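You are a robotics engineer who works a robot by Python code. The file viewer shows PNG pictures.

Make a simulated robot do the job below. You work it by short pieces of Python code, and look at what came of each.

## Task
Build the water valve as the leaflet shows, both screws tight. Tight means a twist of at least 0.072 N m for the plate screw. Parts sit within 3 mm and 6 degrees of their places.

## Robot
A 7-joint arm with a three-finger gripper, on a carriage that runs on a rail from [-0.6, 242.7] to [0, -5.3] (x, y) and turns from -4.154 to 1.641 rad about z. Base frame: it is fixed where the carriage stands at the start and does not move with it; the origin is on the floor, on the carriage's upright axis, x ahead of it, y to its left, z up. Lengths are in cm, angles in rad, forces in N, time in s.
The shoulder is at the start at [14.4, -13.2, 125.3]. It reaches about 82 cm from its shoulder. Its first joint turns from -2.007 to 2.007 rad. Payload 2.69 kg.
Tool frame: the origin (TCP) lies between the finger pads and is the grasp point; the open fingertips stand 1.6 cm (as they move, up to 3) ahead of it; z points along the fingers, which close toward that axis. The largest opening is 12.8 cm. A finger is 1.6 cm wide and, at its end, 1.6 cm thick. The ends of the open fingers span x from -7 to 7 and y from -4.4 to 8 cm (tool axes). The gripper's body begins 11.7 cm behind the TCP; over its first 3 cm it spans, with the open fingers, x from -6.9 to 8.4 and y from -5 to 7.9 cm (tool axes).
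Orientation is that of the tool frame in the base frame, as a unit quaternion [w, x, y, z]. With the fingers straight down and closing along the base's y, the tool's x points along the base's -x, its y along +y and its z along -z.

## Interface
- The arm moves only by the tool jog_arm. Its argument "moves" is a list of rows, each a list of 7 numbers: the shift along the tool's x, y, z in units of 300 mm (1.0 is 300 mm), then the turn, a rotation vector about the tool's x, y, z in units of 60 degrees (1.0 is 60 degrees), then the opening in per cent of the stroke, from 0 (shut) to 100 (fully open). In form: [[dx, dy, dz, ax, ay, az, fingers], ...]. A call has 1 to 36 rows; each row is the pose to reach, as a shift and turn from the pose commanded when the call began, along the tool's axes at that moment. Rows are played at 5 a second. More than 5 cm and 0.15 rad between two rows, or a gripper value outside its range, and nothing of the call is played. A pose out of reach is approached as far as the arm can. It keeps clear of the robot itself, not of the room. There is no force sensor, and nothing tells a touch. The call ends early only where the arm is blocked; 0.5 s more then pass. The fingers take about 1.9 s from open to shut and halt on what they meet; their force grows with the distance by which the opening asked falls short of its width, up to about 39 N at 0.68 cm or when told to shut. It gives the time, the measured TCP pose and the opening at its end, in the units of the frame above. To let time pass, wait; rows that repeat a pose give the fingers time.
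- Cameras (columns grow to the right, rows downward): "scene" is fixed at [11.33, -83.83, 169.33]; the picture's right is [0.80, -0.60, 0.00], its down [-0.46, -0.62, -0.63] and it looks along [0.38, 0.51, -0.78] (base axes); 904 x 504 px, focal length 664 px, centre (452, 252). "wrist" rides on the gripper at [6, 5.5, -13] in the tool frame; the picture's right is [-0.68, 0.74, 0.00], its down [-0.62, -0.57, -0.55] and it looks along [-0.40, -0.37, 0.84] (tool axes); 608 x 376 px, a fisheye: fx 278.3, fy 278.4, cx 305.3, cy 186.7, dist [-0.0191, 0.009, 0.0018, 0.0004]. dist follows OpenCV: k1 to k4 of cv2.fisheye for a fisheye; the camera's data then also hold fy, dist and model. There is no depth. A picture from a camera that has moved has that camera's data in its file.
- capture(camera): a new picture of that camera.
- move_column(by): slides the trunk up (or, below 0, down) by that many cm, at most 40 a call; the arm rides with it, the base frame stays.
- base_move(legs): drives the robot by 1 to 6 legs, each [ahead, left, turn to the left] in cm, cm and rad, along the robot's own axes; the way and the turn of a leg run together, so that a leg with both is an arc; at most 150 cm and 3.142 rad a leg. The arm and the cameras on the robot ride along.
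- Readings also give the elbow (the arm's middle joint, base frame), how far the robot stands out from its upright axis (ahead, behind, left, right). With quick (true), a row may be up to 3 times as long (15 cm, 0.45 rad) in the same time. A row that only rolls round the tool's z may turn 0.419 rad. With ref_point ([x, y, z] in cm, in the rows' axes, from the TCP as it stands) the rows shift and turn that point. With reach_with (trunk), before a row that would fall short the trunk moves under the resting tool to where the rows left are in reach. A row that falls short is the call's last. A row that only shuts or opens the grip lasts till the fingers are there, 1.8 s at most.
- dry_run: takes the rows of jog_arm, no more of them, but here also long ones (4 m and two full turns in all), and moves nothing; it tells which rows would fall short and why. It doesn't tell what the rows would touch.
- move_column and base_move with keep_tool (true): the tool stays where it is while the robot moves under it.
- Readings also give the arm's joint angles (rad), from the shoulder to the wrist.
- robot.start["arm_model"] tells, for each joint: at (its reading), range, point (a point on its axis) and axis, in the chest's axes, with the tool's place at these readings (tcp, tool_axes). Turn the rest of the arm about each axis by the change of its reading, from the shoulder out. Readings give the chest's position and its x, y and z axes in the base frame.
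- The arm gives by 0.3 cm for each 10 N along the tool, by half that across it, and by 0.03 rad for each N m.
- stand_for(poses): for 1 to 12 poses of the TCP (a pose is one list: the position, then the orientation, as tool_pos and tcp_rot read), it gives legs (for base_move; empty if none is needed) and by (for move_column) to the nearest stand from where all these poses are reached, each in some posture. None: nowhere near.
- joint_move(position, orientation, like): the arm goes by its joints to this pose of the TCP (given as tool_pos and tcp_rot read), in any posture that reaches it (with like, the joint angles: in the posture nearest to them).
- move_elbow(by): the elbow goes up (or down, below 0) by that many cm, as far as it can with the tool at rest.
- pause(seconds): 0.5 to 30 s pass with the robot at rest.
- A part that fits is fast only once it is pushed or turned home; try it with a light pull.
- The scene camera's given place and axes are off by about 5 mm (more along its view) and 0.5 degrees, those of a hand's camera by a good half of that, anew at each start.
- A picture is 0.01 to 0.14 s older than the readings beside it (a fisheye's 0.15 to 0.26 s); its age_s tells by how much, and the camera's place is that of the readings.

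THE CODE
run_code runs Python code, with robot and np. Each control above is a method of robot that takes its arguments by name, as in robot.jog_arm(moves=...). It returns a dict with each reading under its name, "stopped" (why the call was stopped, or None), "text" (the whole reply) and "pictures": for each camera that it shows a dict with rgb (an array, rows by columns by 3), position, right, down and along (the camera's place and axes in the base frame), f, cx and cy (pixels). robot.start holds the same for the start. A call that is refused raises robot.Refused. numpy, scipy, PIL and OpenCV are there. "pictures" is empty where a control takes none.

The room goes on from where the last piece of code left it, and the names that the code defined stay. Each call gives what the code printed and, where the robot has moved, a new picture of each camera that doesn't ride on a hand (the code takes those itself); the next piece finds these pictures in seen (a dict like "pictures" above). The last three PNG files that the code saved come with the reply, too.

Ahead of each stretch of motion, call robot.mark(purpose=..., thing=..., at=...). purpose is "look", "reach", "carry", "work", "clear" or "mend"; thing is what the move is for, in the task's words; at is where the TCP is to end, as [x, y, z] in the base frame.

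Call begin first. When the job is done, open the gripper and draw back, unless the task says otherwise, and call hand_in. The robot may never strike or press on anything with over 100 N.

Request:
begin()

```text
The code runs in /workdir/runs/start0.
t: 0.0
tool_pos: [26.59, -38.48, 124.28]
tcp_rot: [0.0, 0.0, 1.0, 0.0]
gripper_width: 12.79
joint angles: [1.004, 0.119, 0.044, 1.829, -0.438, 1.508, -1.562]
elbow: [16.66, -17.5, 155.68]
trunk travel left (down, up): [-89.0, 10.0]
robot x, y, heading: [0.1, 0.12, 0.0]
stands out: [34.6, 21.8, 263.7, 43.6]
chest position: [-0.07, 0.01, 127.26]
chest axes: [[1.0, 0.0, 0.0], [0.0, 1.0, 0.0], [0.0, 0.0, 1.0]]
at 0 s; pictures: scene
```

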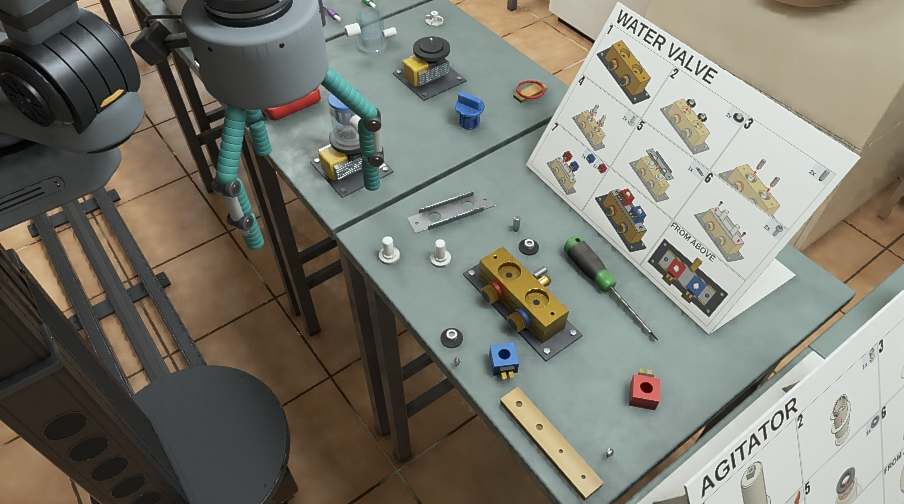

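```python
import cv2, json
from PIL import Image
s=robot.start
for k,v in s.items():
    if k=='pictures':
        for c,p in v.items(): print(c,{kk:(vv if kk!='rgb' else vv.shape) for kk,vv in p.items()})
    else: print(k,v)
def crop(rgb,x0,y0,x1,y1,sc,fn):
    im=cv2.resize(np.ascontiguousarray(rgb[y0:y1,x0:x1]),None,fx=sc,fy=sc,interpolation=cv2.INTER_CUBIC)
    Image.fromarray(im).save(fn)
rgb=s['pictures']['scene']['rgb']
crop(rgb,520,0,870,340,4,'a.png')
crop(rgb,360,170,700,504,4,'b.png')
w=robot.capture(camera='wrist')
print(w['text'])
Image.fromarray(w['pictures']['wrist']['rgb']).resize((1216,752),Image.BICUBIC).save('c.png')
```

```text
stopped None
text t: 0.0
tool_pos: [26.59, -38.48, 124.28]
tcp_rot: [0.0, 0.0, 1.0, 0.0]
gripper_width: 12.79
joint angles: [1.004, 0.119, 0.044, 1.829, -0.438, 1.508, -1.562]
elbow: [16.66, -17.5, 155.68]
trunk travel left (down, up): [-89.0, 10.0]
robot x, y, heading: [0.1, 0.12, 0.0]
stands out: [34.6, 21.8, 263.7, 43.6]
chest position: [-0.07, 0.01, 127.26]
chest axes: [[1.0, 0.0, 0.0], [0.0, 1.0, 0.0], [0.0, 0.0, 1.0]]
t 0.0
tool_pos [26.59, -38.48, 124.28]
tcp_rot [0.0, 0.0, 1.0, 0.0]
gripper_width 12.79
joint angles [1.004, 0.119, 0.044, 1.829, -0.438, 1.508, -1.562]
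elbow [16.66, -17.5, 155.68]
trunk travel left (down, up) [-89.0, 10.0]
robot x, y, heading [0.1, 0.12, 0.0]
stands out [34.6, 21.8, 263.7, 43.6]
chest position [-0.07, 0.01, 127.26]
chest axes [[1.0, 0.0, 0.0], [0.0, 1.0, 0.0], [0.0, 0.0, 1.0]]
scene {'position': array([ 11.33, -83.83, 169.33]), 'right': array([ 0.8017, -0.5977,  0.    ]), 'down': array([-0.4641, -0.6226, -0.6301]), 'along': array([ 0.3766,  0.5052, -0.7765]), 'f': 664.0, 'cx': 452.0, 'cy': 252.0, 'age_s': 0.021, 'rgb': (504, 904, 3)}
wrist {'position': array([ 20.5 , -33.08, 137.13]), 'right': array([ 0.6771,  0.7359, -0.0013]), 'down': array([ 0.6158, -0.5658,  0.5484]), 'along': array([ 0.4028, -0.3721, -0.8362]), 'f': 278.3, 'cx': 305.3, 'cy': 186.7, 'fy': 278.4, 'dist': array([-0.0191,  0.009 ,  0.0018,  0.0004]), 'model': 'fisheye', 'age_s': 0.221, 'rgb': (376, 608, 3)}
arm_model {'at': [1.00356, 0.11903, 0.04363, 1.82928, -0.43895, 1.50727, -1.56137], 'range': [[-1.95477, 1.95477], [-2.35619, 2.35619], [-0.31416, 2.70526], [0.03491, 2.56563], [-2.86234, 2.86234], [-2.86234, 2.86234], [-3.00197, 3.00197]], 'point': [[6.0, 0.0, -10.0], [14.44, -13.24, -2.0], [14.44, -13.24, 0.0], [16.5, -17.53, 28.54], [20.04, -24.89, 29.67], [26.59, -38.53, 24.96], [26.59, -38.53, 17.96]], 'axis': [[0.0, 0.0, -1.0], [0.0, 0.0, -1.0], [0.9012, 0.4333, 0.0], [0.9012, 0.4333, 0.0], [0.4137, -0.8604, -0.2976], [0.8659, 0.008, -0.5001], [0.0, -0.0002, -1.0]], 'slides': [False, False, False, False, False, False, False], 'tcp': [26.59, -38.53, -3.04], 'tool_axes': [[-1.0, 0.0001, 0.0], [0.0001, 1.0, -0.0002], [0.0, -0.0002, -1.0]]}
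taken
at 0 s; pictures: a.png, b.png, c.png
```

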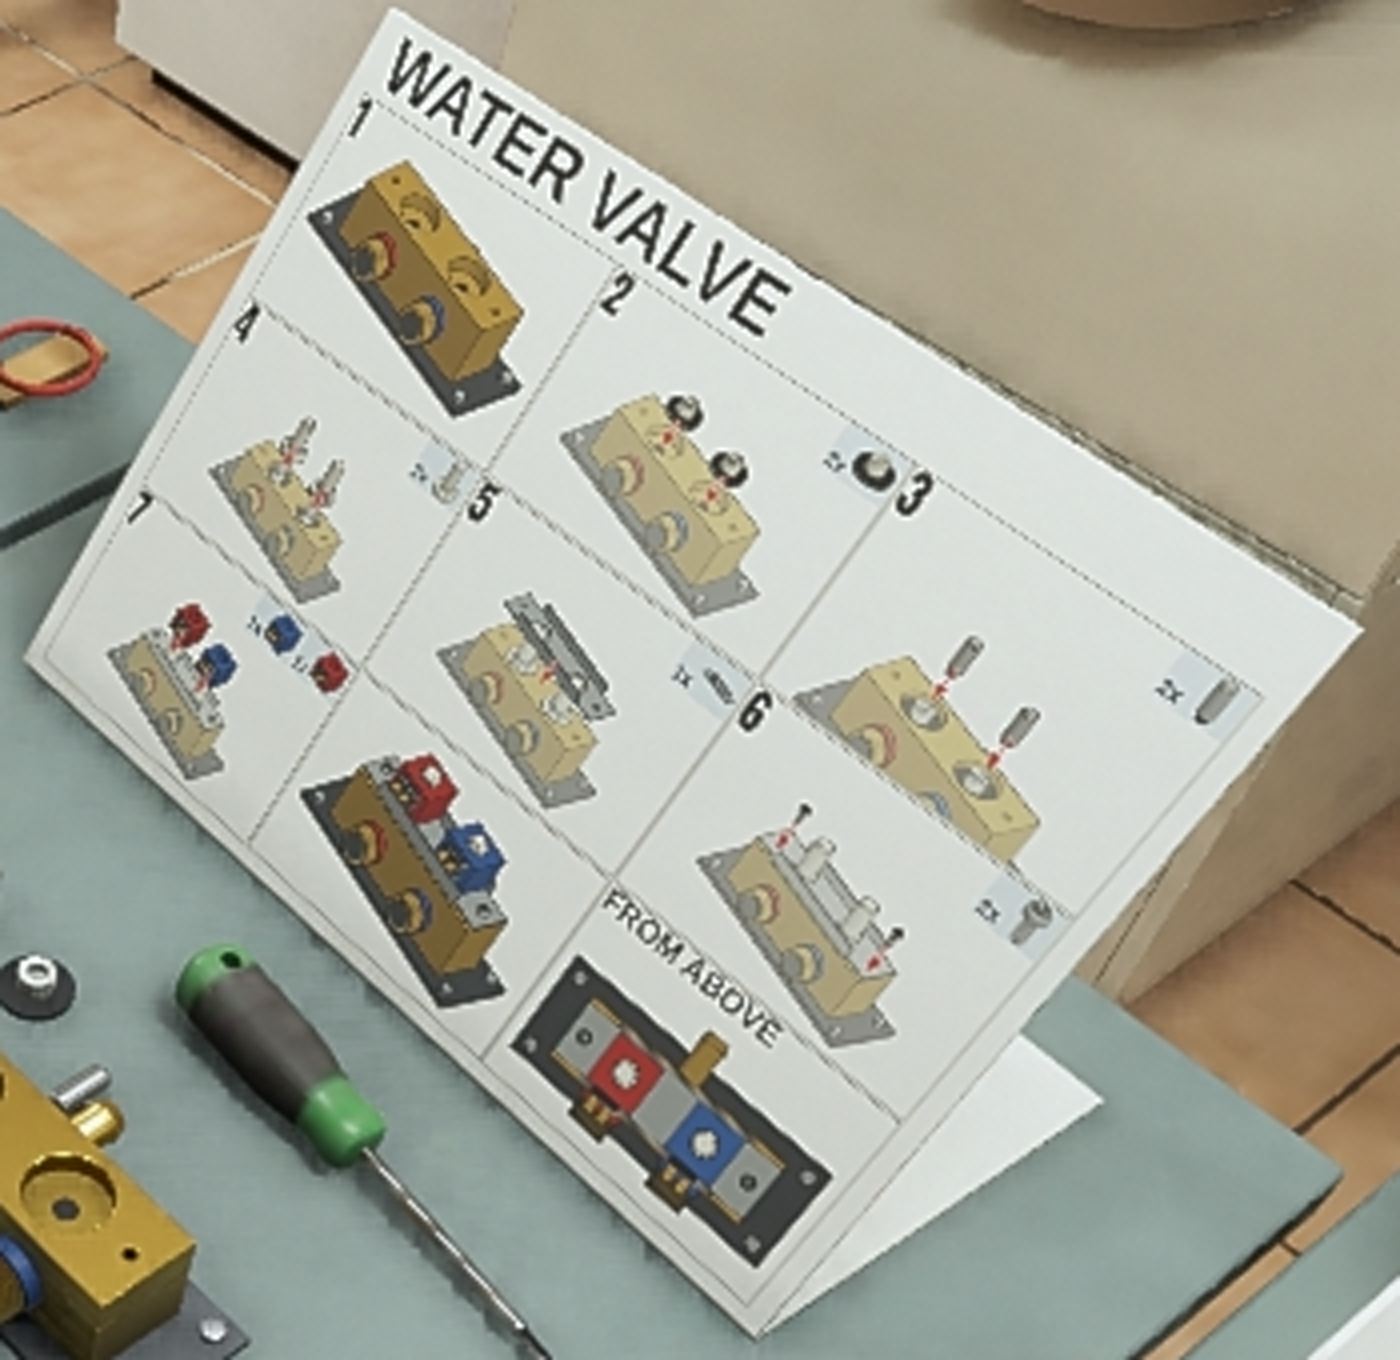

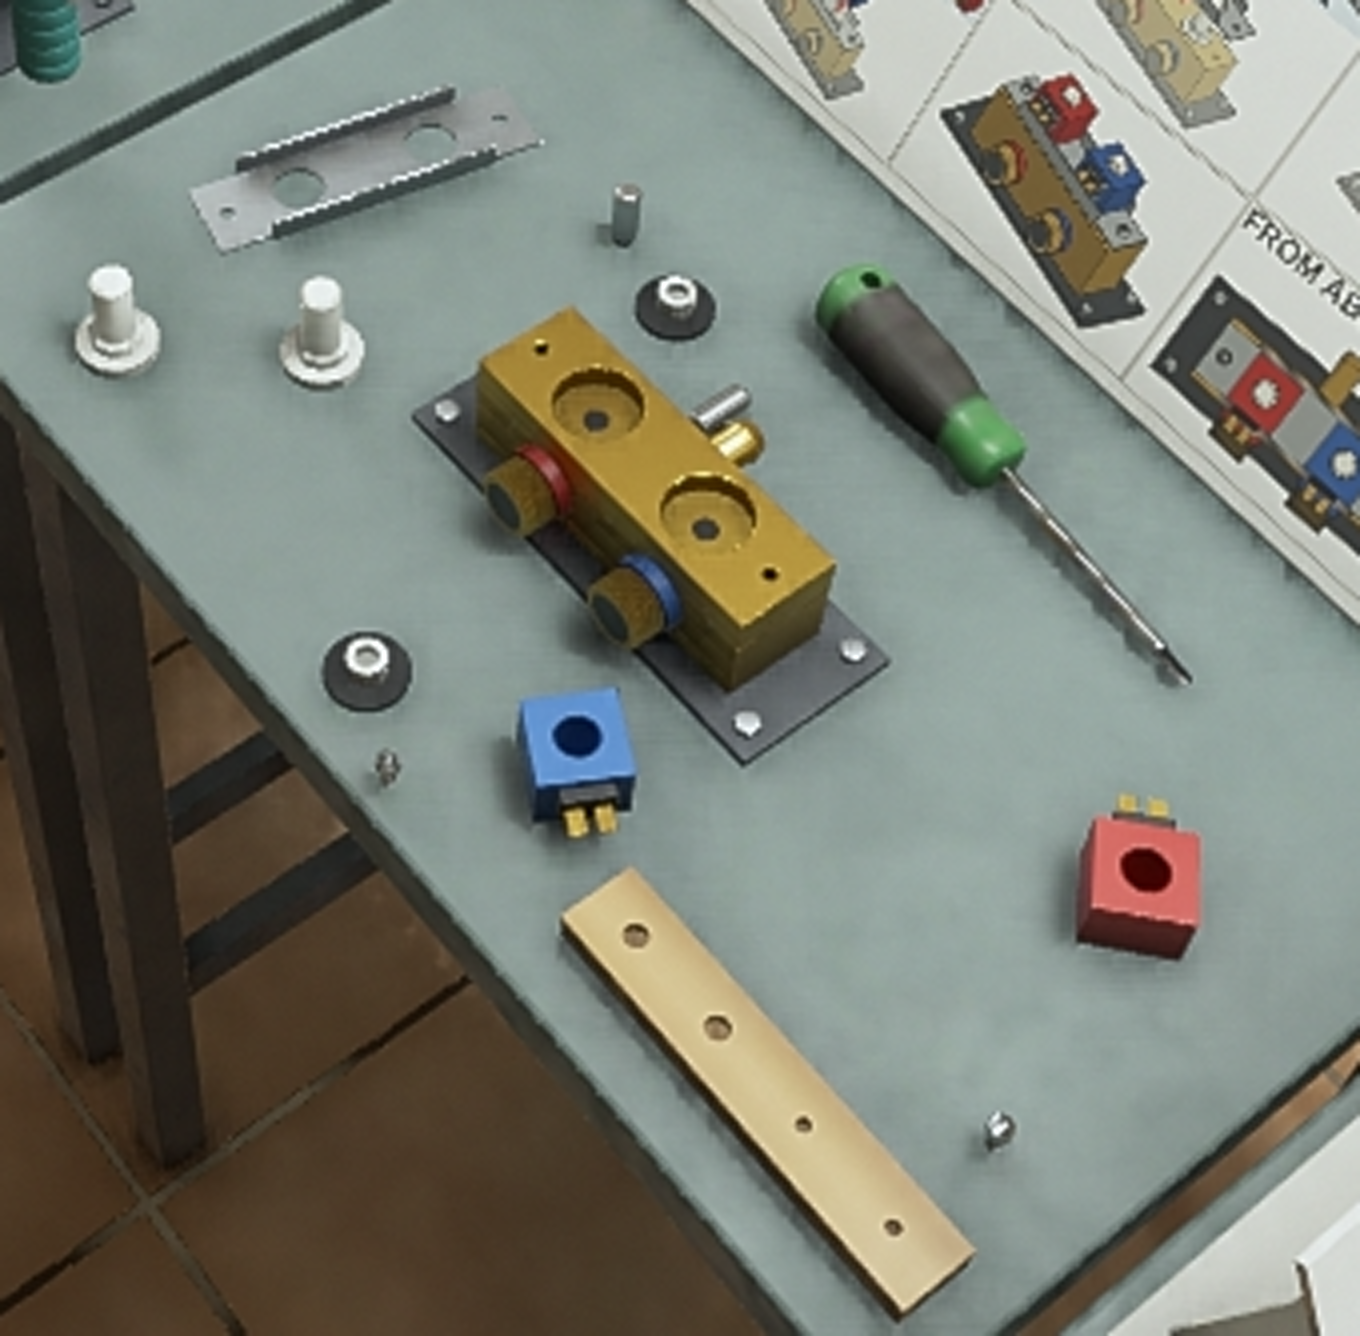

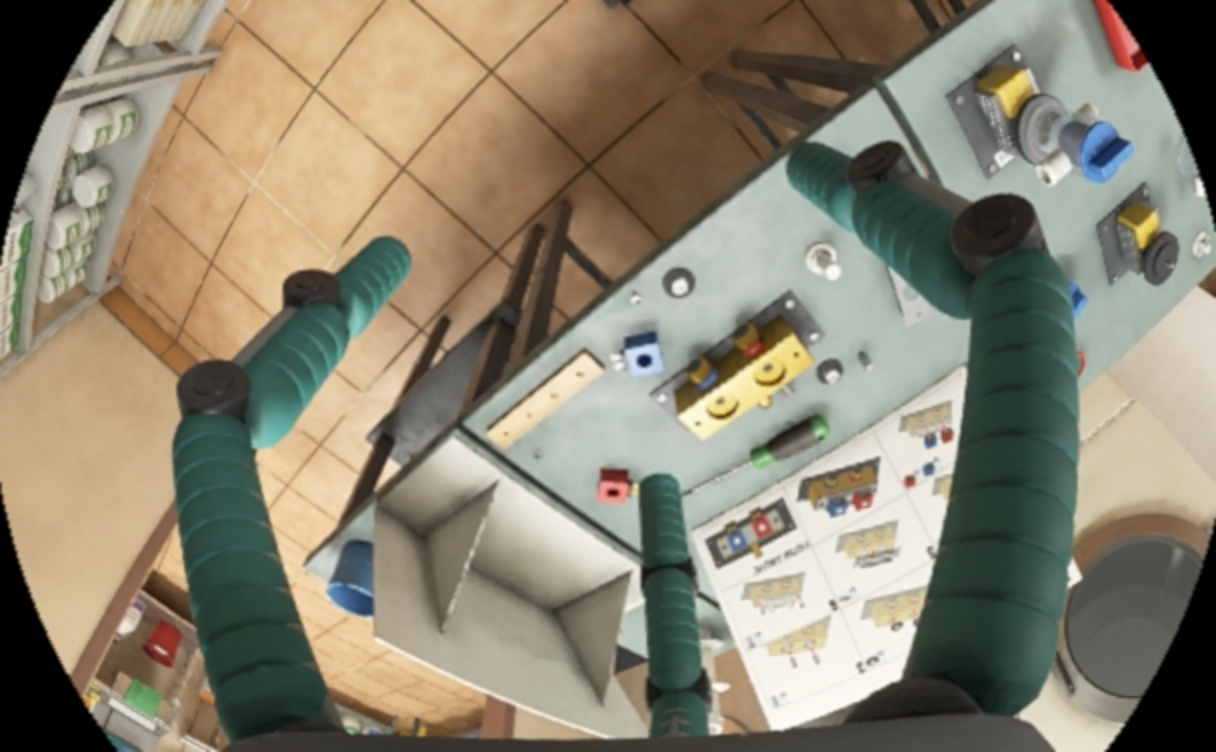

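```python
from scipy.spatial.transform import Rotation as Rot
def cap(cam,n=1):
    ps=[robot.capture(camera=cam)['pictures'][cam] for i in range(n)]
    p=dict(ps[-1]); p['rgb']=np.mean([q['rgb'].astype(float) for q in ps],0).round().astype(np.uint8); return p
def ray(p,u,v):
    if p.get('model')=='fisheye':
        x=(u-p['cx'])/p['f']; y=(v-p['cy'])/p['fy']; td=np.hypot(x,y); k=p['dist']; t=td
        for i in range(20):
            t=t-(t*(1+k[0]*t**2+k[1]*t**4+k[2]*t**6+k[3]*t**8)-td)/(1+3*k[0]*t**2+5*k[1]*t**4+7*k[2]*t**6+9*k[3]*t**8)
        d=np.array([np.sin(t)*x/max(td,1e-9),np.sin(t)*y/max(td,1e-9),np.cos(t)])
    else:
        d=np.array([(u-p['cx'])/p['f'],(v-p['cy'])/p['f'],1.])
    d=d[0]*np.array(p['right'])+d[1]*np.array(p['down'])+d[2]*np.array(p['along'])
    return np.array(p['position'],float),d/np.linalg.norm(d)
def proj(p,X):
    X=np.asarray(X,float); D=X-np.array(p['position'])
    x=D@np.array(p['right']); y=D@np.array(p['down']); z=D@np.array(p['along'])
    if p.get('model')=='fisheye':
        r=np.hypot(x,y); t=np.arctan2(r,z); k=p['dist']; td=t*(1+k[0]*t**2+k[1]*t**4+k[2]*t**6+k[3]*t**8)
        return np.stack([p['cx']+p['f']*td*x/r,p['cy']+p['fy']*td*y/r],-1)
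    return np.stack([p['cx']+p['f']*x/z,p['cy']+p['f']*y/z],-1)
def onz(p,u,v,z):
    o,d=ray(p,u,v); return o+d*(z-o[2])/d[2]
def tri(obs):
    A=np.zeros((3,3)); b=np.zeros(3); rs=[]
    for p,u,v in obs:
        o,d=ray(p,u,v); M=np.eye(3)-np.outer(d,d); A+=M; b+=M@o; rs.append((o,M))
    X=np.linalg.solve(A,b); return X,[round(float(np.linalg.norm(M@(X-o))),3) for o,M in rs]
def zoom(p,x0,y0,x1,y1,sc,fn,pts=None,grid=10,gamma=1.0):
    rgb=p['rgb'] if isinstance(p,dict) else p
    x0=int(max(0,x0));y0=int(max(0,y0));x1=int(min(rgb.shape[1],x1));y1=int(min(rgb.shape[0],y1))
    im=cv2.resize(np.ascontiguousarray(rgb[y0:y1,x0:x1]),None,fx=sc,fy=sc,interpolation=cv2.INTER_CUBIC)
    if gamma!=1: im=(255*(im/255.)**gamma).astype(np.uint8)
    if grid:
        for u in range((x0//grid+1)*grid,x1,grid):
            X=int((u-x0+.5)*sc); cv2.line(im,(X,0),(X,8),(255,255,0),1); cv2.putText(im,str(u),(X-12,20),0,0.4,(255,255,0),1)
        for v in range((y0//grid+1)*grid,y1,grid):
            Y=int((v-y0+.5)*sc); cv2.line(im,(0,Y),(8,Y),(255,255,0),1); cv2.putText(im,str(v),(10,Y+4),0,0.4,(255,255,0),1)
    if pts is not None:
        for q in np.reshape(pts,(-1,2)):
            if np.all(np.isfinite(q)): cv2.circle(im,(int(round((q[0]-x0+.5)*sc-.5)),int(round((q[1]-y0+.5)*sc-.5))),1,(255,0,255),-1)
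    if fn: Image.fromarray(im).save(fn)
    return im
S0=cap('scene',6); W0=cap('wrist',6)
# rectify leaflet
src=np.float32([[617.5,1.5],[860,157],[709.5,334],[526,165]])
dst=np.float32([[0,0],[1500,0],[1500,1150],[0,1150]])
H=cv2.getPerspectiveTransform(src,dst)
Image.fromarray(cv2.warpPerspective(S0['rgb'],H,(1500,1150),flags=cv2.INTER_LANCZOS4)).save('a.png')
zoom(S0,455,200,595,370,8,'b.png')
zoom(W0,230,100,470,270,6,'c.png')
```

```text
at 0 s; pictures: a.png, b.png, c.png
```

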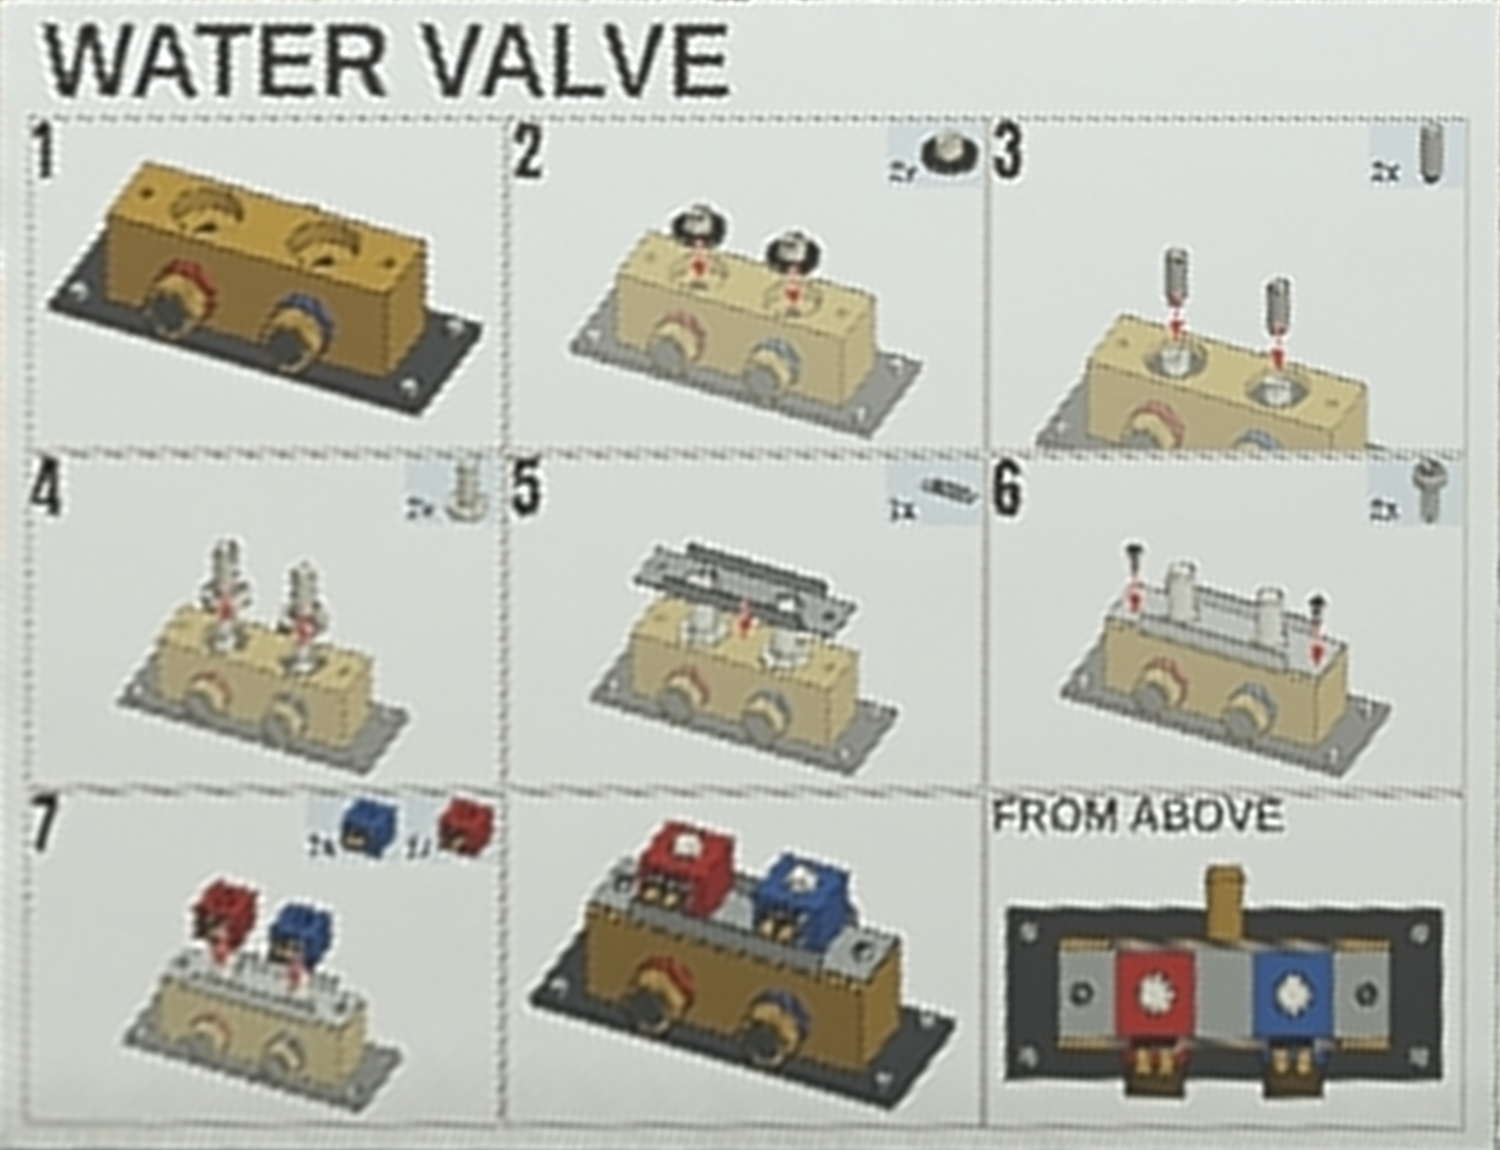

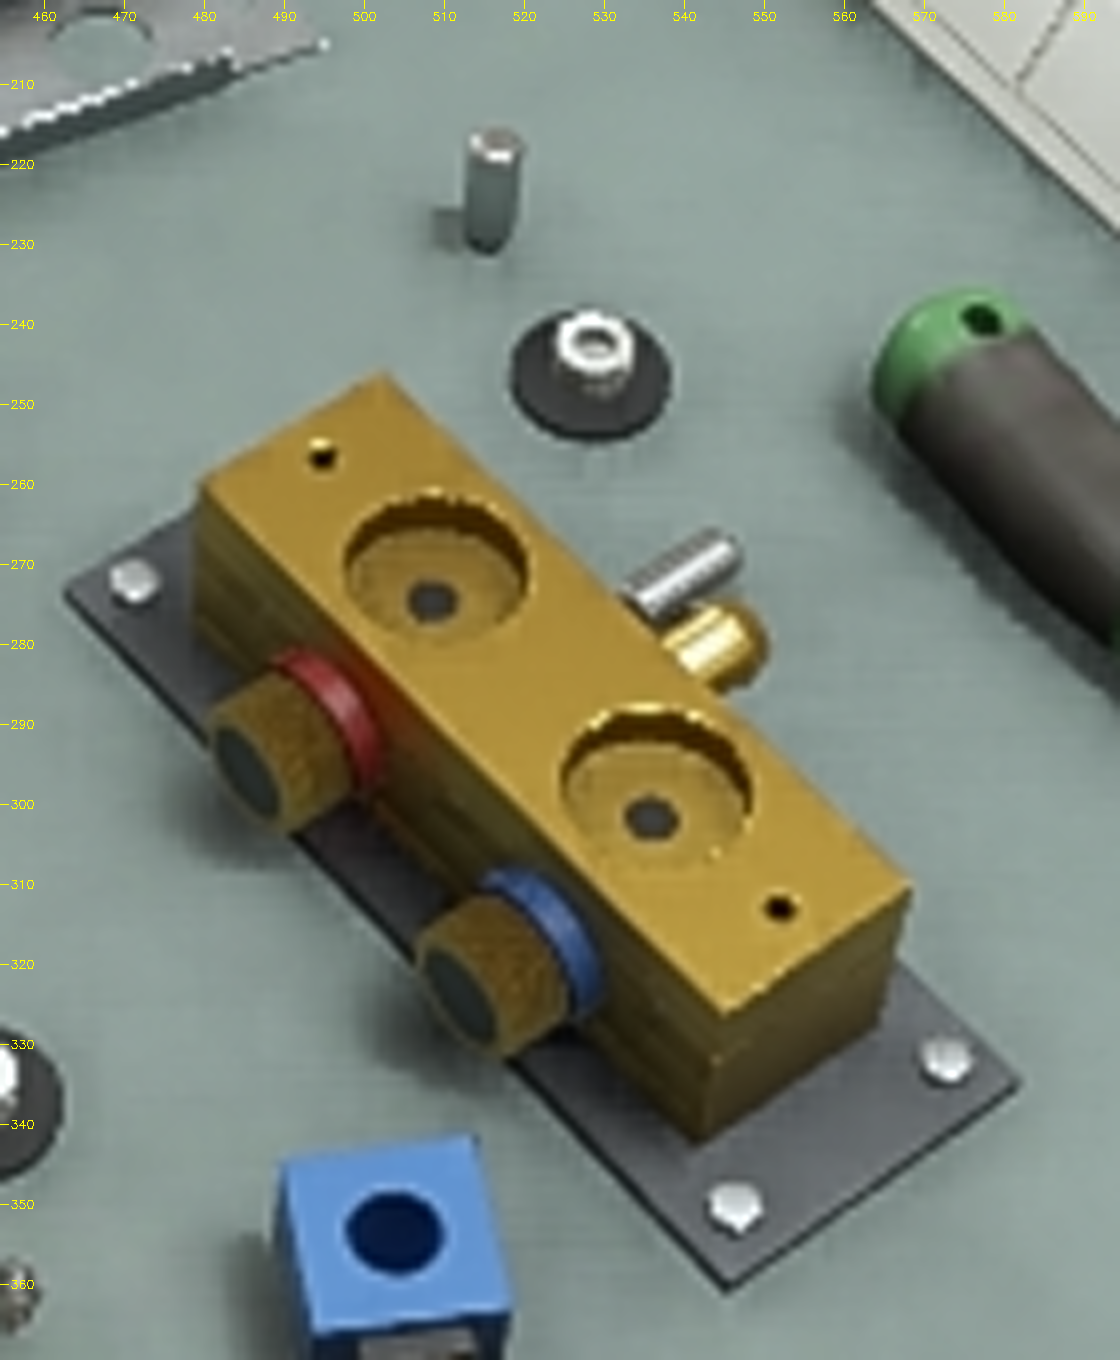

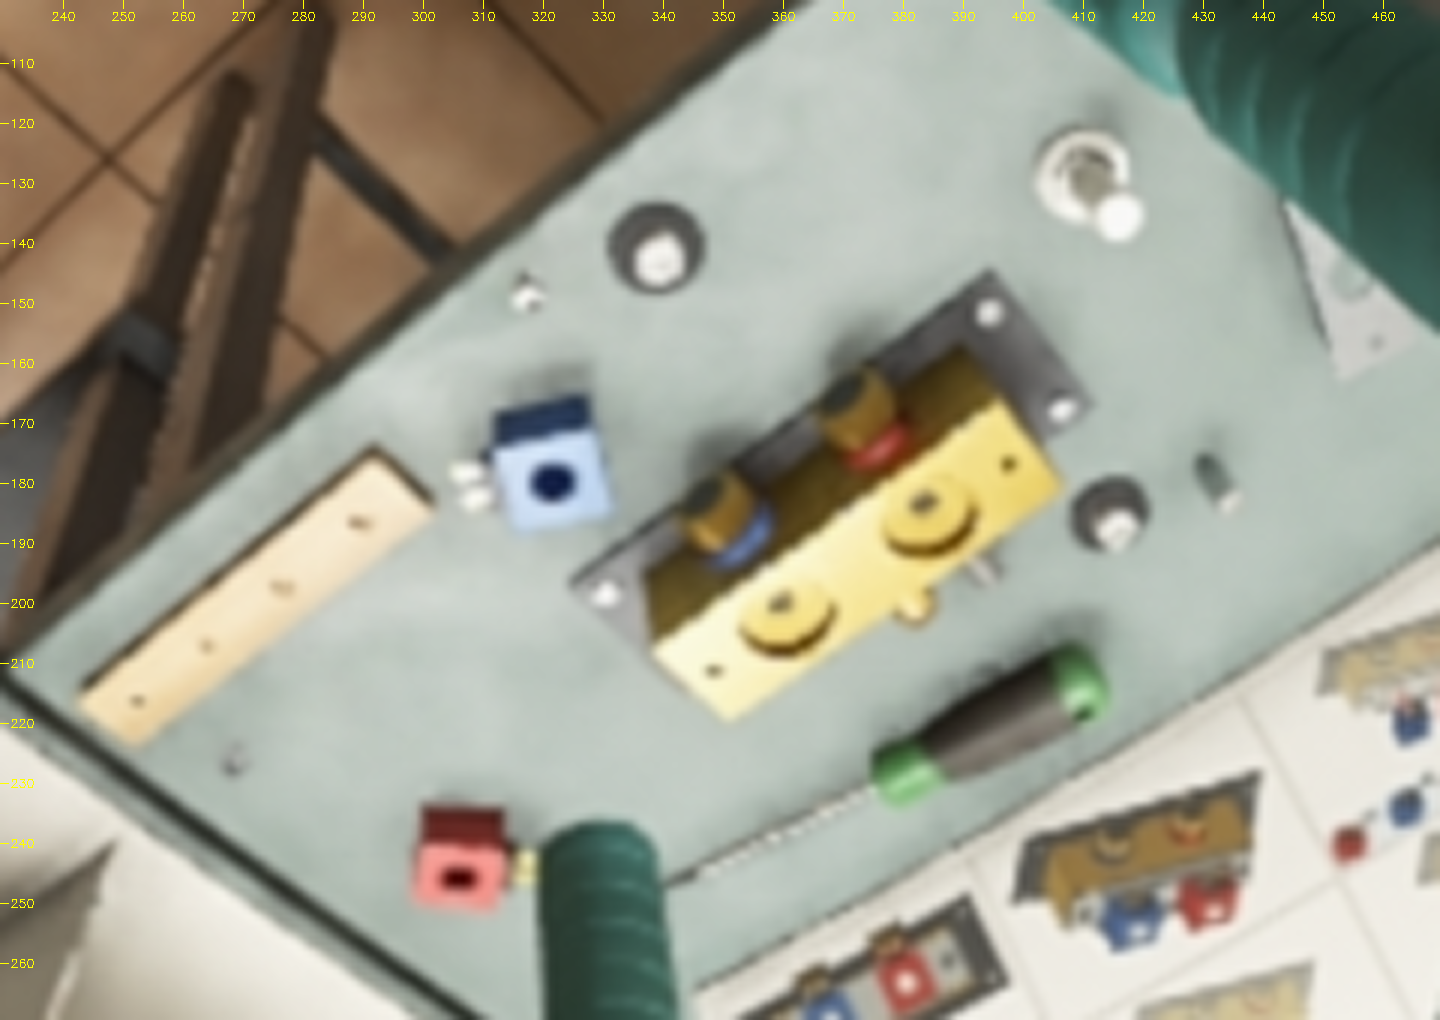

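```python
pairs={'holeR':((494.7,256.5),(397.6,176.9)),'holeB':((551.8,313),(348.4,211.2)),
'seatR':((508.4,274.7),(383.6,183.4)),'seatB':((535.8,301.8),(359.8,200.3)),
'bolt1':((471.2,271.8),(394.4,151.5)),'bolt2':((546.2,350),(330.3,198.6)),
'blue':((503.8,353.6),(321.5,180)),'dia2top':((528.8,242.3),(416,187.8)),'plTop':((516.3,217.3),(434.3,182.8)),
'c1':((480,260),(396,166)),'c2':((502.3,246),(406.7,181)),'c3':((568.3,310.3),(351,220)),'c4':((545,326.3),(338,208.5)),
'b1':((462.3,273.5),(394.5,144)),'b2':((545.3,360.5),(324,196.5)),
'w1':((519,403.7),(289.5,186.7)),'w4':((583.3,476.7),(252.4,216.3)),'tube':((440.2,243.5),(416,135.6)),'red':((646.5,387.5),(306,245.8))}
for k,(a,b) in pairs.items():
    X,r=tri([(S0,*a),(W0,*b)]); print(k,X.round(2),r)
zoom(S0,425,315,535,390,12,'a.png')
zoom(S0,575,355,675,475,10,'b.png')
zoom(S0,368,180,508,275,10,'c.png')
```

```text
holeR [ 53.13 -38.17  92.03] [0.253, 0.253]
holeB [ 53.18 -50.72  91.93] [0.275, 0.275]
seatR [ 53.19 -41.4   90.93] [0.244, 0.244]
seatB [ 53.14 -47.54  91.05] [0.255, 0.255]
bolt1 [ 50.58 -35.84  87.78] [0.296, 0.296]
bolt2 [ 50.57 -53.12  87.82] [0.28, 0.28]
blue [ 44.67 -50.73  89.65] [0.248, 0.248]
dia2top [ 61.48 -36.81  88.02] [0.263, 0.263]
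plTop [ 62.19 -32.65  89.64] [0.373, 0.373]
c1 [ 51.16 -37.11  91.57] [0.29, 0.29]
c2 [ 55.38 -37.22  91.91] [0.262, 0.262]
c3 [ 55.39 -51.75  91.97] [0.208, 0.208]
c4 [ 50.95 -51.82  92.07] [0.214, 0.214]
b1 [ 49.57 -34.9   87.14] [0.31, 0.31]
b2 [ 49.62 -54.06  87.14] [0.312, 0.312]
w1 [ 42.   -57.25  88.36] [0.231, 0.231]
w4 [ 42.08 -69.4   88.18] [0.23, 0.23]
tube [ 48.73 -30.41  90.79] [0.218, 0.218]
red [ 56.69 -65.95  89.27] [0.302, 0.302]
at 0 s; pictures: a.png, b.png, c.png
```

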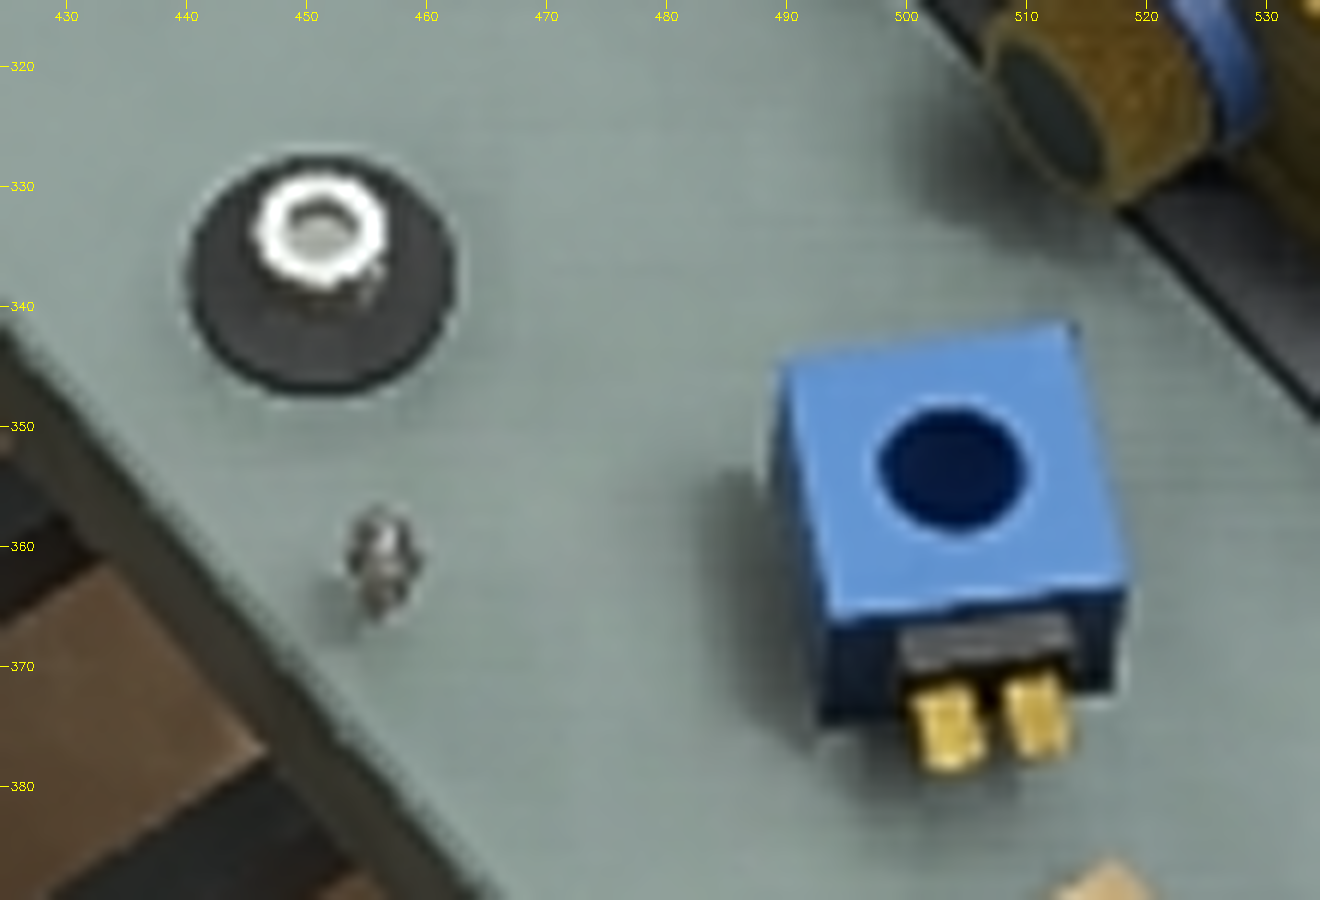

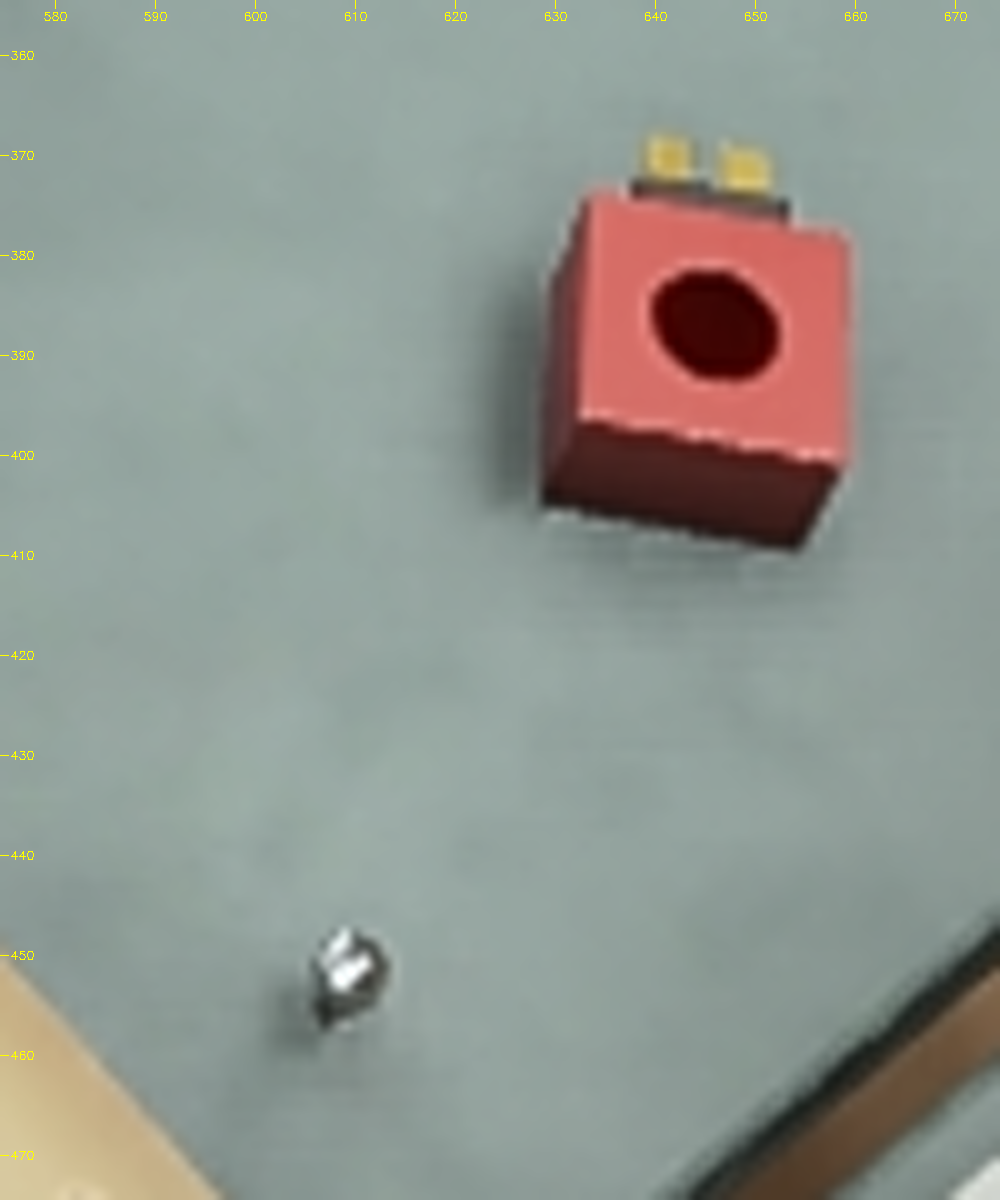

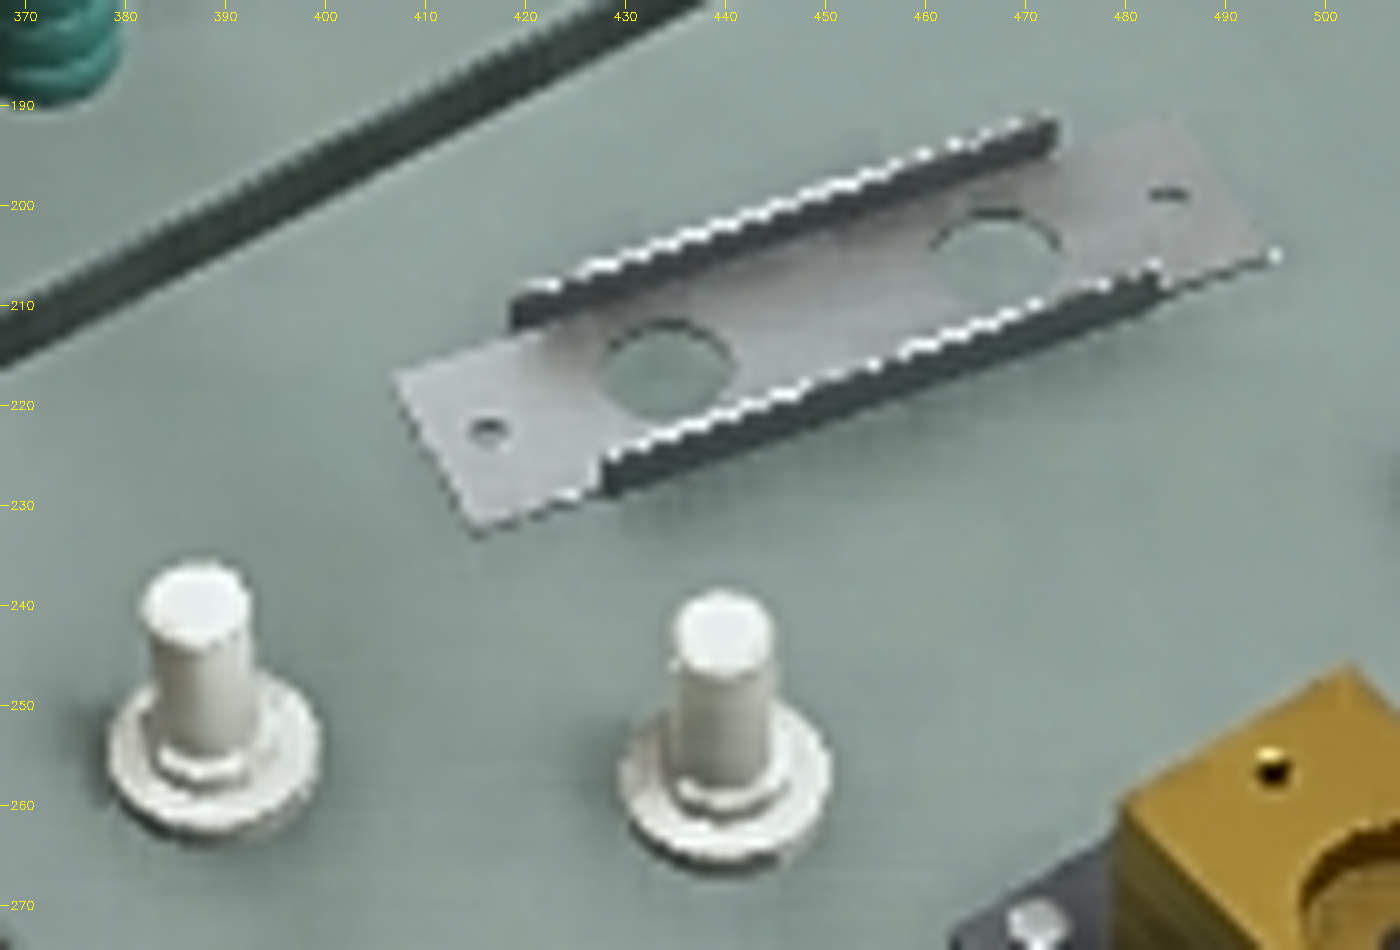

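```python
AM=robot.start['arm_model']
q0=np.array(AM['at']); PT=np.array(AM['point']); AX=np.array(AM['axis']); AX/=np.linalg.norm(AX,axis=1)[:,None]; RG=np.array(AM['range'])
def fk(q,full=False):
    R=np.eye(3); t=np.zeros(3); pts=[]; axs=[]
    for i in range(7):
        pts.append(R@PT[i]+t); axs.append(R@AX[i])
        Ri=Rot.from_rotvec(AX[i]*(q[i]-q0[i])).as_matrix()
        t=t+R@(PT[i]-Ri@PT[i]); R=R@Ri
    p=R@np.array(AM['tcp'])+t; Rt=R@np.array(AM['tool_axes']).T
    return (p,Rt,np.array(pts),np.array(axs)) if full else (p,Rt)
for j4 in [0.035,0.2,0.4,0.6,0.8,1.0,1.3]:
    q=q0.copy(); q[3]=j4; p,R,pts,axs=fk(q,True); print(j4,np.linalg.norm(pts[5]-pts[2]).round(2))
R0=np.array([[-1,0,0],[0,1,0],[0,0,-1.]])
def Rdown(yaw,tilt=0,az=0):
    # yaw (deg) about base z; then lean so that the fingers point toward azimuth az by tilt deg
    R=Rot.from_euler('z',yaw,degrees=True).as_matrix()@R0
    a=np.radians(az); ax=np.array([np.sin(a),-np.cos(a),0])
    return Rot.from_rotvec(ax*np.radians(tilt)).as_matrix()@R
def quat(R):
    x,y,z,w=Rot.from_matrix(R).as_quat(); return [float(w),float(x),float(y),float(z)]
def q2R(q): return Rot.from_quat([q[1],q[2],q[3],q[0]]).as_matrix()
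ZT=86.9
items={'dia1':(451.2,337.5,ZT+.15),'dia2':(528.4,246.6,ZT+.15),'pl1':(515.3,229,ZT),'pl2a':(545,268.3,ZT+.45),'pl2b':(534,275,ZT+.45),'tube1':(389,255,ZT+.4),'tube2':(440,258,ZT+.4),
'plateH1':(416.3,222.6,ZT+.1),'plateH2':(484.3,199.3,ZT+.1),'scr1':(456,365,ZT),'scr2':(607.3,456,ZT),'sdEnd':(569,240,ZT+1.6),'sdNeck':(610,287,ZT+1.1),'sdTip':(657,340,ZT+.2),'leafA':(526,165,ZT),'leafB':(709.5,334,ZT),'tabC':(336,234,ZT),'tabD':(855,293,ZT),'tabE':(556,503,ZT)}
for k,(u,v,z) in items.items():
    X=onz(S0,u,v,z); print(k,X.round(2),np.hypot(X[0],X[1]+5.3).round(1))
for nm,P in [('holeB',[53.2,-50.7,92]),('red',[56.7,-66,90]),('scr2',[47.5,-69.6,90]),('sd',[65,-46,90]),('dia2',[61.5,-36.8,90])]:
    for tilt in [0,15,25]:
        az=np.degrees(np.arctan2(P[1]+5.3,P[0]))
        r=robot.stand_for(poses=[P+quat(Rdown(-40,tilt,az))]); print(nm,tilt,r['text'].replace('\n',' | '))
zoom(S0,555,225,670,350,10,'a.png')
```

```text
0.035 52.14
0.2 52.47
0.4 52.4
0.6 51.81
0.8 50.7
1.0 49.1
1.3 45.79
dia1 [ 41.63 -42.98  87.05] 56.2
dia2 [ 61.74 -36.74  87.05] 69.3
pl1 [ 62.57 -32.52  86.9 ] 68.2
pl2a [ 60.76 -41.78  87.35] 70.9
pl2b [ 58.52 -41.75  87.35] 68.9
tube1 [ 42.74 -24.98  87.3 ] 47.1
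tube2 [ 48.87 -30.31  87.3 ] 54.9
plateH1 [ 50.27 -21.7   87.  ] 52.9
plateH2 [ 62.6  -24.27  87.  ] 65.4
scr1 [ 39.54 -46.93  86.9 ] 57.4
scr2 [ 47.15 -69.03  86.9 ] 79.3
sdEnd [ 66.93 -40.4   88.5 ] 75.6
sdNeck [ 65.86 -50.67  88.  ] 80.0
sdTip [ 65.12 -61.06  87.1 ] 85.7
leafA [ 73.9  -22.04  86.9 ] 75.8
leafB [ 72.13 -64.87  86.9 ] 93.6
tabC [ 38.37 -15.83  86.9 ] 39.8
tabD [ 95.69 -73.32  86.9 ] 117.4
tabE [ 37.87 -69.51  86.9 ] 74.5
holeB 0 legs: [[0.01, -5.04, 0.0]] | by: 0.0
holeB 15 legs: [[0.01, -5.04, 0.0]] | by: 0.0
holeB 25 legs: [] | by: 0.0
red 0 legs: None | by: None
red 15 legs: None | by: None
red 25 legs: None | by: None
scr2 0 legs: None | by: None
scr2 15 legs: None | by: None
scr2 25 legs: [[0.01, -5.04, 0.0]] | by: -10.0
sd 0 legs: None | by: None
sd 15 legs: [[0.01, -5.04, 0.0]] | by: -10.0
sd 25 legs: [[0.01, -5.04, 0.0]] | by: -10.0
dia2 0 legs: [[0.01, -5.04, 0.0]] | by: 0.0
dia2 15 legs: [[0.01, -5.04, 0.0]] | by: -10.0
dia2 25 legs: [] | by: 0.0
at 0 s; pictures: scene, a.png
```

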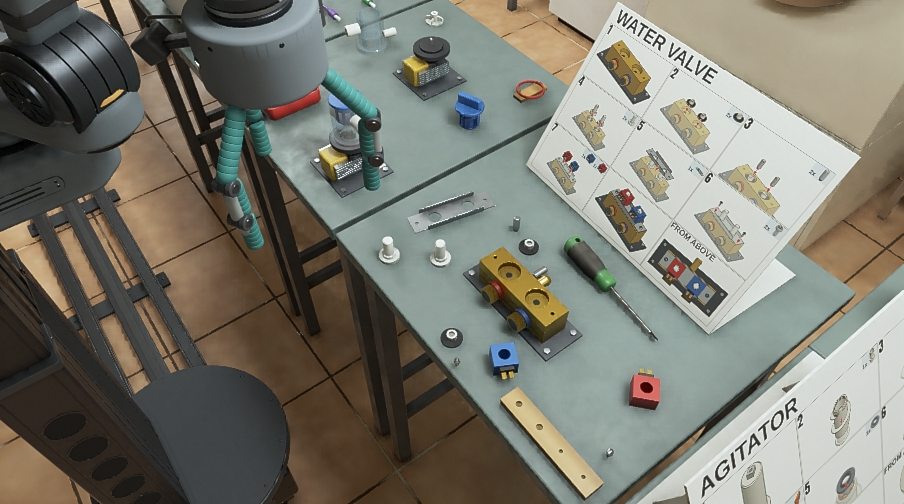

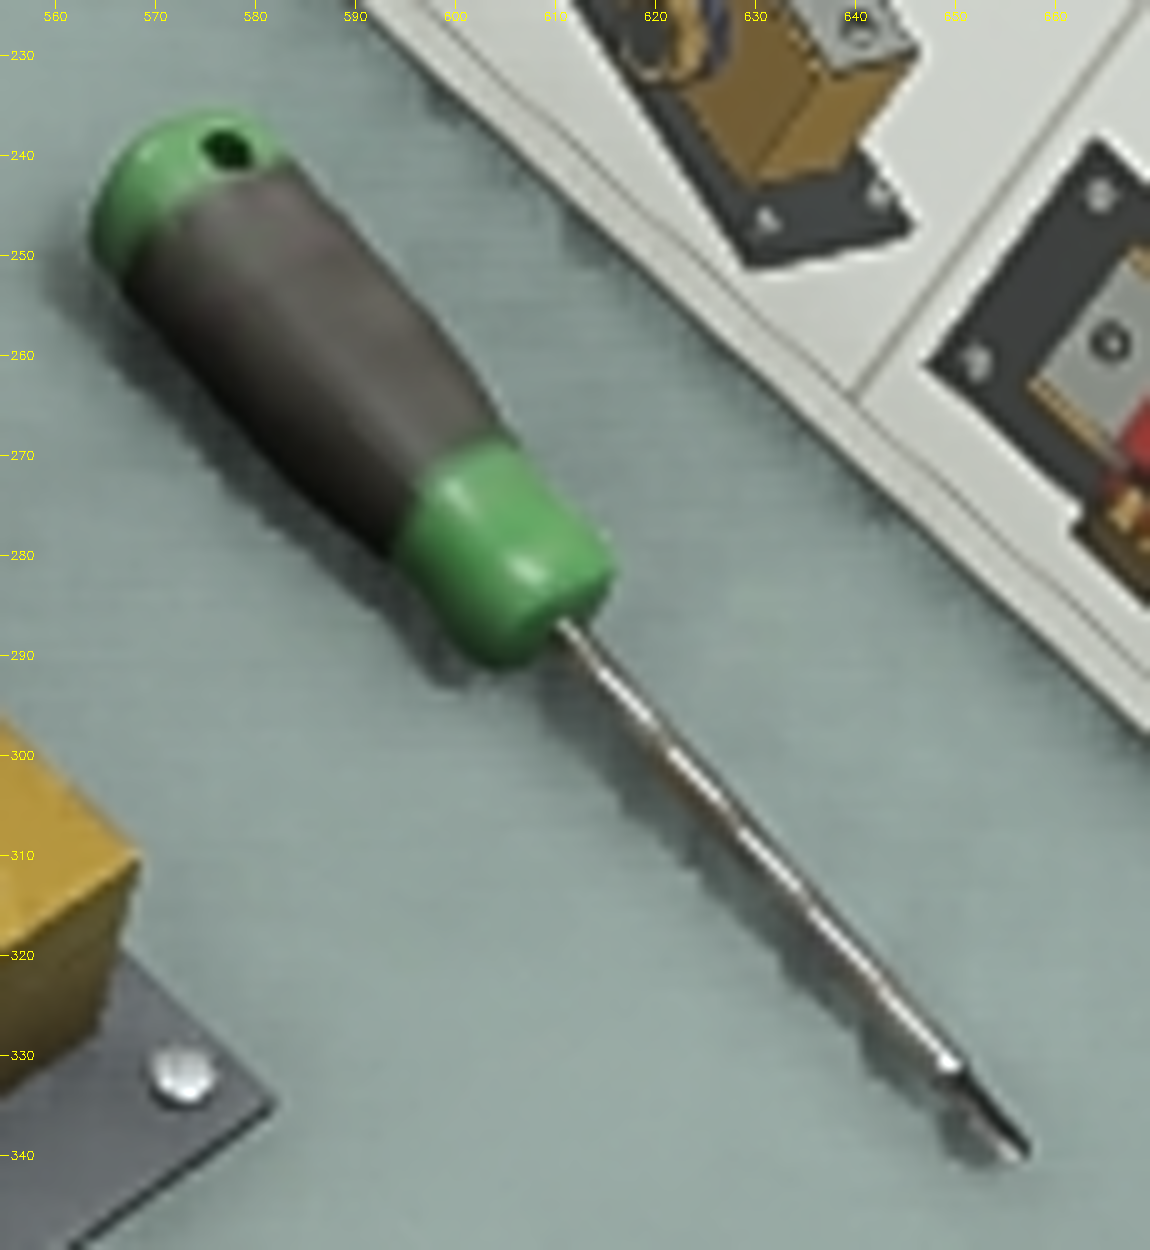

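```python
LOG=[]
class St: pass
st=St(); st.r=robot.start; st.g=100.
def upd(r,show=True):
    st.r=r; st.p=np.array(r['tool_pos'],float); st.R=q2R(r['tcp_rot']); st.q=np.array(r['joint angles']); st.w=r['gripper_width']
    if show: print('t',r['t'],'p',r['tool_pos'],'rot',r['tcp_rot'],'w',r['gripper_width'],'q',r['joint angles'],'chest',r['chest position'],'stop',r['stopped'])
    return r
upd(robot.start)
robot.mark(purpose='reach',thing='first diaphragm',at=[41.6,-43.0,101.0])
r=upd(robot.base_move(legs=[[0,-5.3,0],[0,0,-0.75]],keep_tool=True)); print(r['text'])
r=upd(robot.move_column(by=-7)); print(r['text'])
W1=cap('wrist',4); print({k:v for k,v in W1.items() if k!='rgb'})
zoom(W1,0,0,608,376,2,'a.png',grid=50)
```

```text
t 0.0 p [26.59, -38.48, 124.28] rot [0.0, 0.0, 1.0, 0.0] w 12.79 q [1.004, 0.119, 0.044, 1.829, -0.438, 1.508, -1.562] chest [-0.07, 0.01, 127.26] stop None
t 7.7 p [26.61, -38.46, 124.29] rot [-0.001, 0.001, 1.0, 0.0] w 12.79 q [0.284, -0.19, -0.185, 2.072, -0.436, 1.494, -1.272] chest [-0.07, -4.99, 127.11] stop None
t: 7.7
tool_pos: [26.61, -38.46, 124.29]
tcp_rot: [-0.001, 0.001, 1.0, 0.0]
gripper_width: 12.79
joint angles: [0.284, -0.19, -0.185, 2.072, -0.436, 1.494, -1.272]
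elbow: [11.43, -21.3, 156.31]
trunk travel left (down, up): [-89.0, 10.0]
robot x, y, heading: [0.17, -4.83, -0.754]
stands out: [51.1, 192.2, 204.8, 23.9]
chest position: [-0.07, -4.99, 127.11]
chest axes: [[0.733, -0.6803, -0.0001], [0.6803, 0.733, 0.0], [0.0, -0.0001, 1.0]]
t 9.1 p [26.58, -38.39, 117.26] rot [-0.001, 0.001, 1.0, 0.0] w 12.79 q [0.284, -0.192, -0.187, 2.07, -0.436, 1.497, -1.272] chest [-0.04, -4.98, 120.3] stop None
t: 9.1
tool_pos: [26.58, -38.39, 117.26]
tcp_rot: [-0.001, 0.001, 1.0, 0.0]
gripper_width: 12.79
joint angles: [0.284, -0.192, -0.187, 2.07, -0.436, 1.497, -1.272]
elbow: [11.12, -21.3, 149.08]
trunk travel left (down, up): [-82.0, 17.0]
robot x, y, heading: [0.17, -4.83, -0.752]
stands out: [51.0, 192.1, 204.9, 23.9]
chest position: [-0.04, -4.98, 120.3]
chest axes: [[0.7332, -0.68, 0.0002], [0.68, 0.7332, 0.0], [-0.0001, 0.0001, 1.0]]
{'position': array([ 20.52, -32.96, 130.33]), 'right': array([ 0.6783,  0.7349, -0.0012]), 'down': array([ 0.6168, -0.5684,  0.5445]), 'along': array([ 0.3995, -0.37  , -0.8388]), 'f': 278.3, 'cx': 305.3, 'cy': 186.7, 'fy': 278.4, 'dist': array([-0.0191,  0.009 ,  0.0018,  0.0004]), 'model': 'fisheye', 'age_s': 0.233}
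at 9 s; pictures: scene, a.png
```

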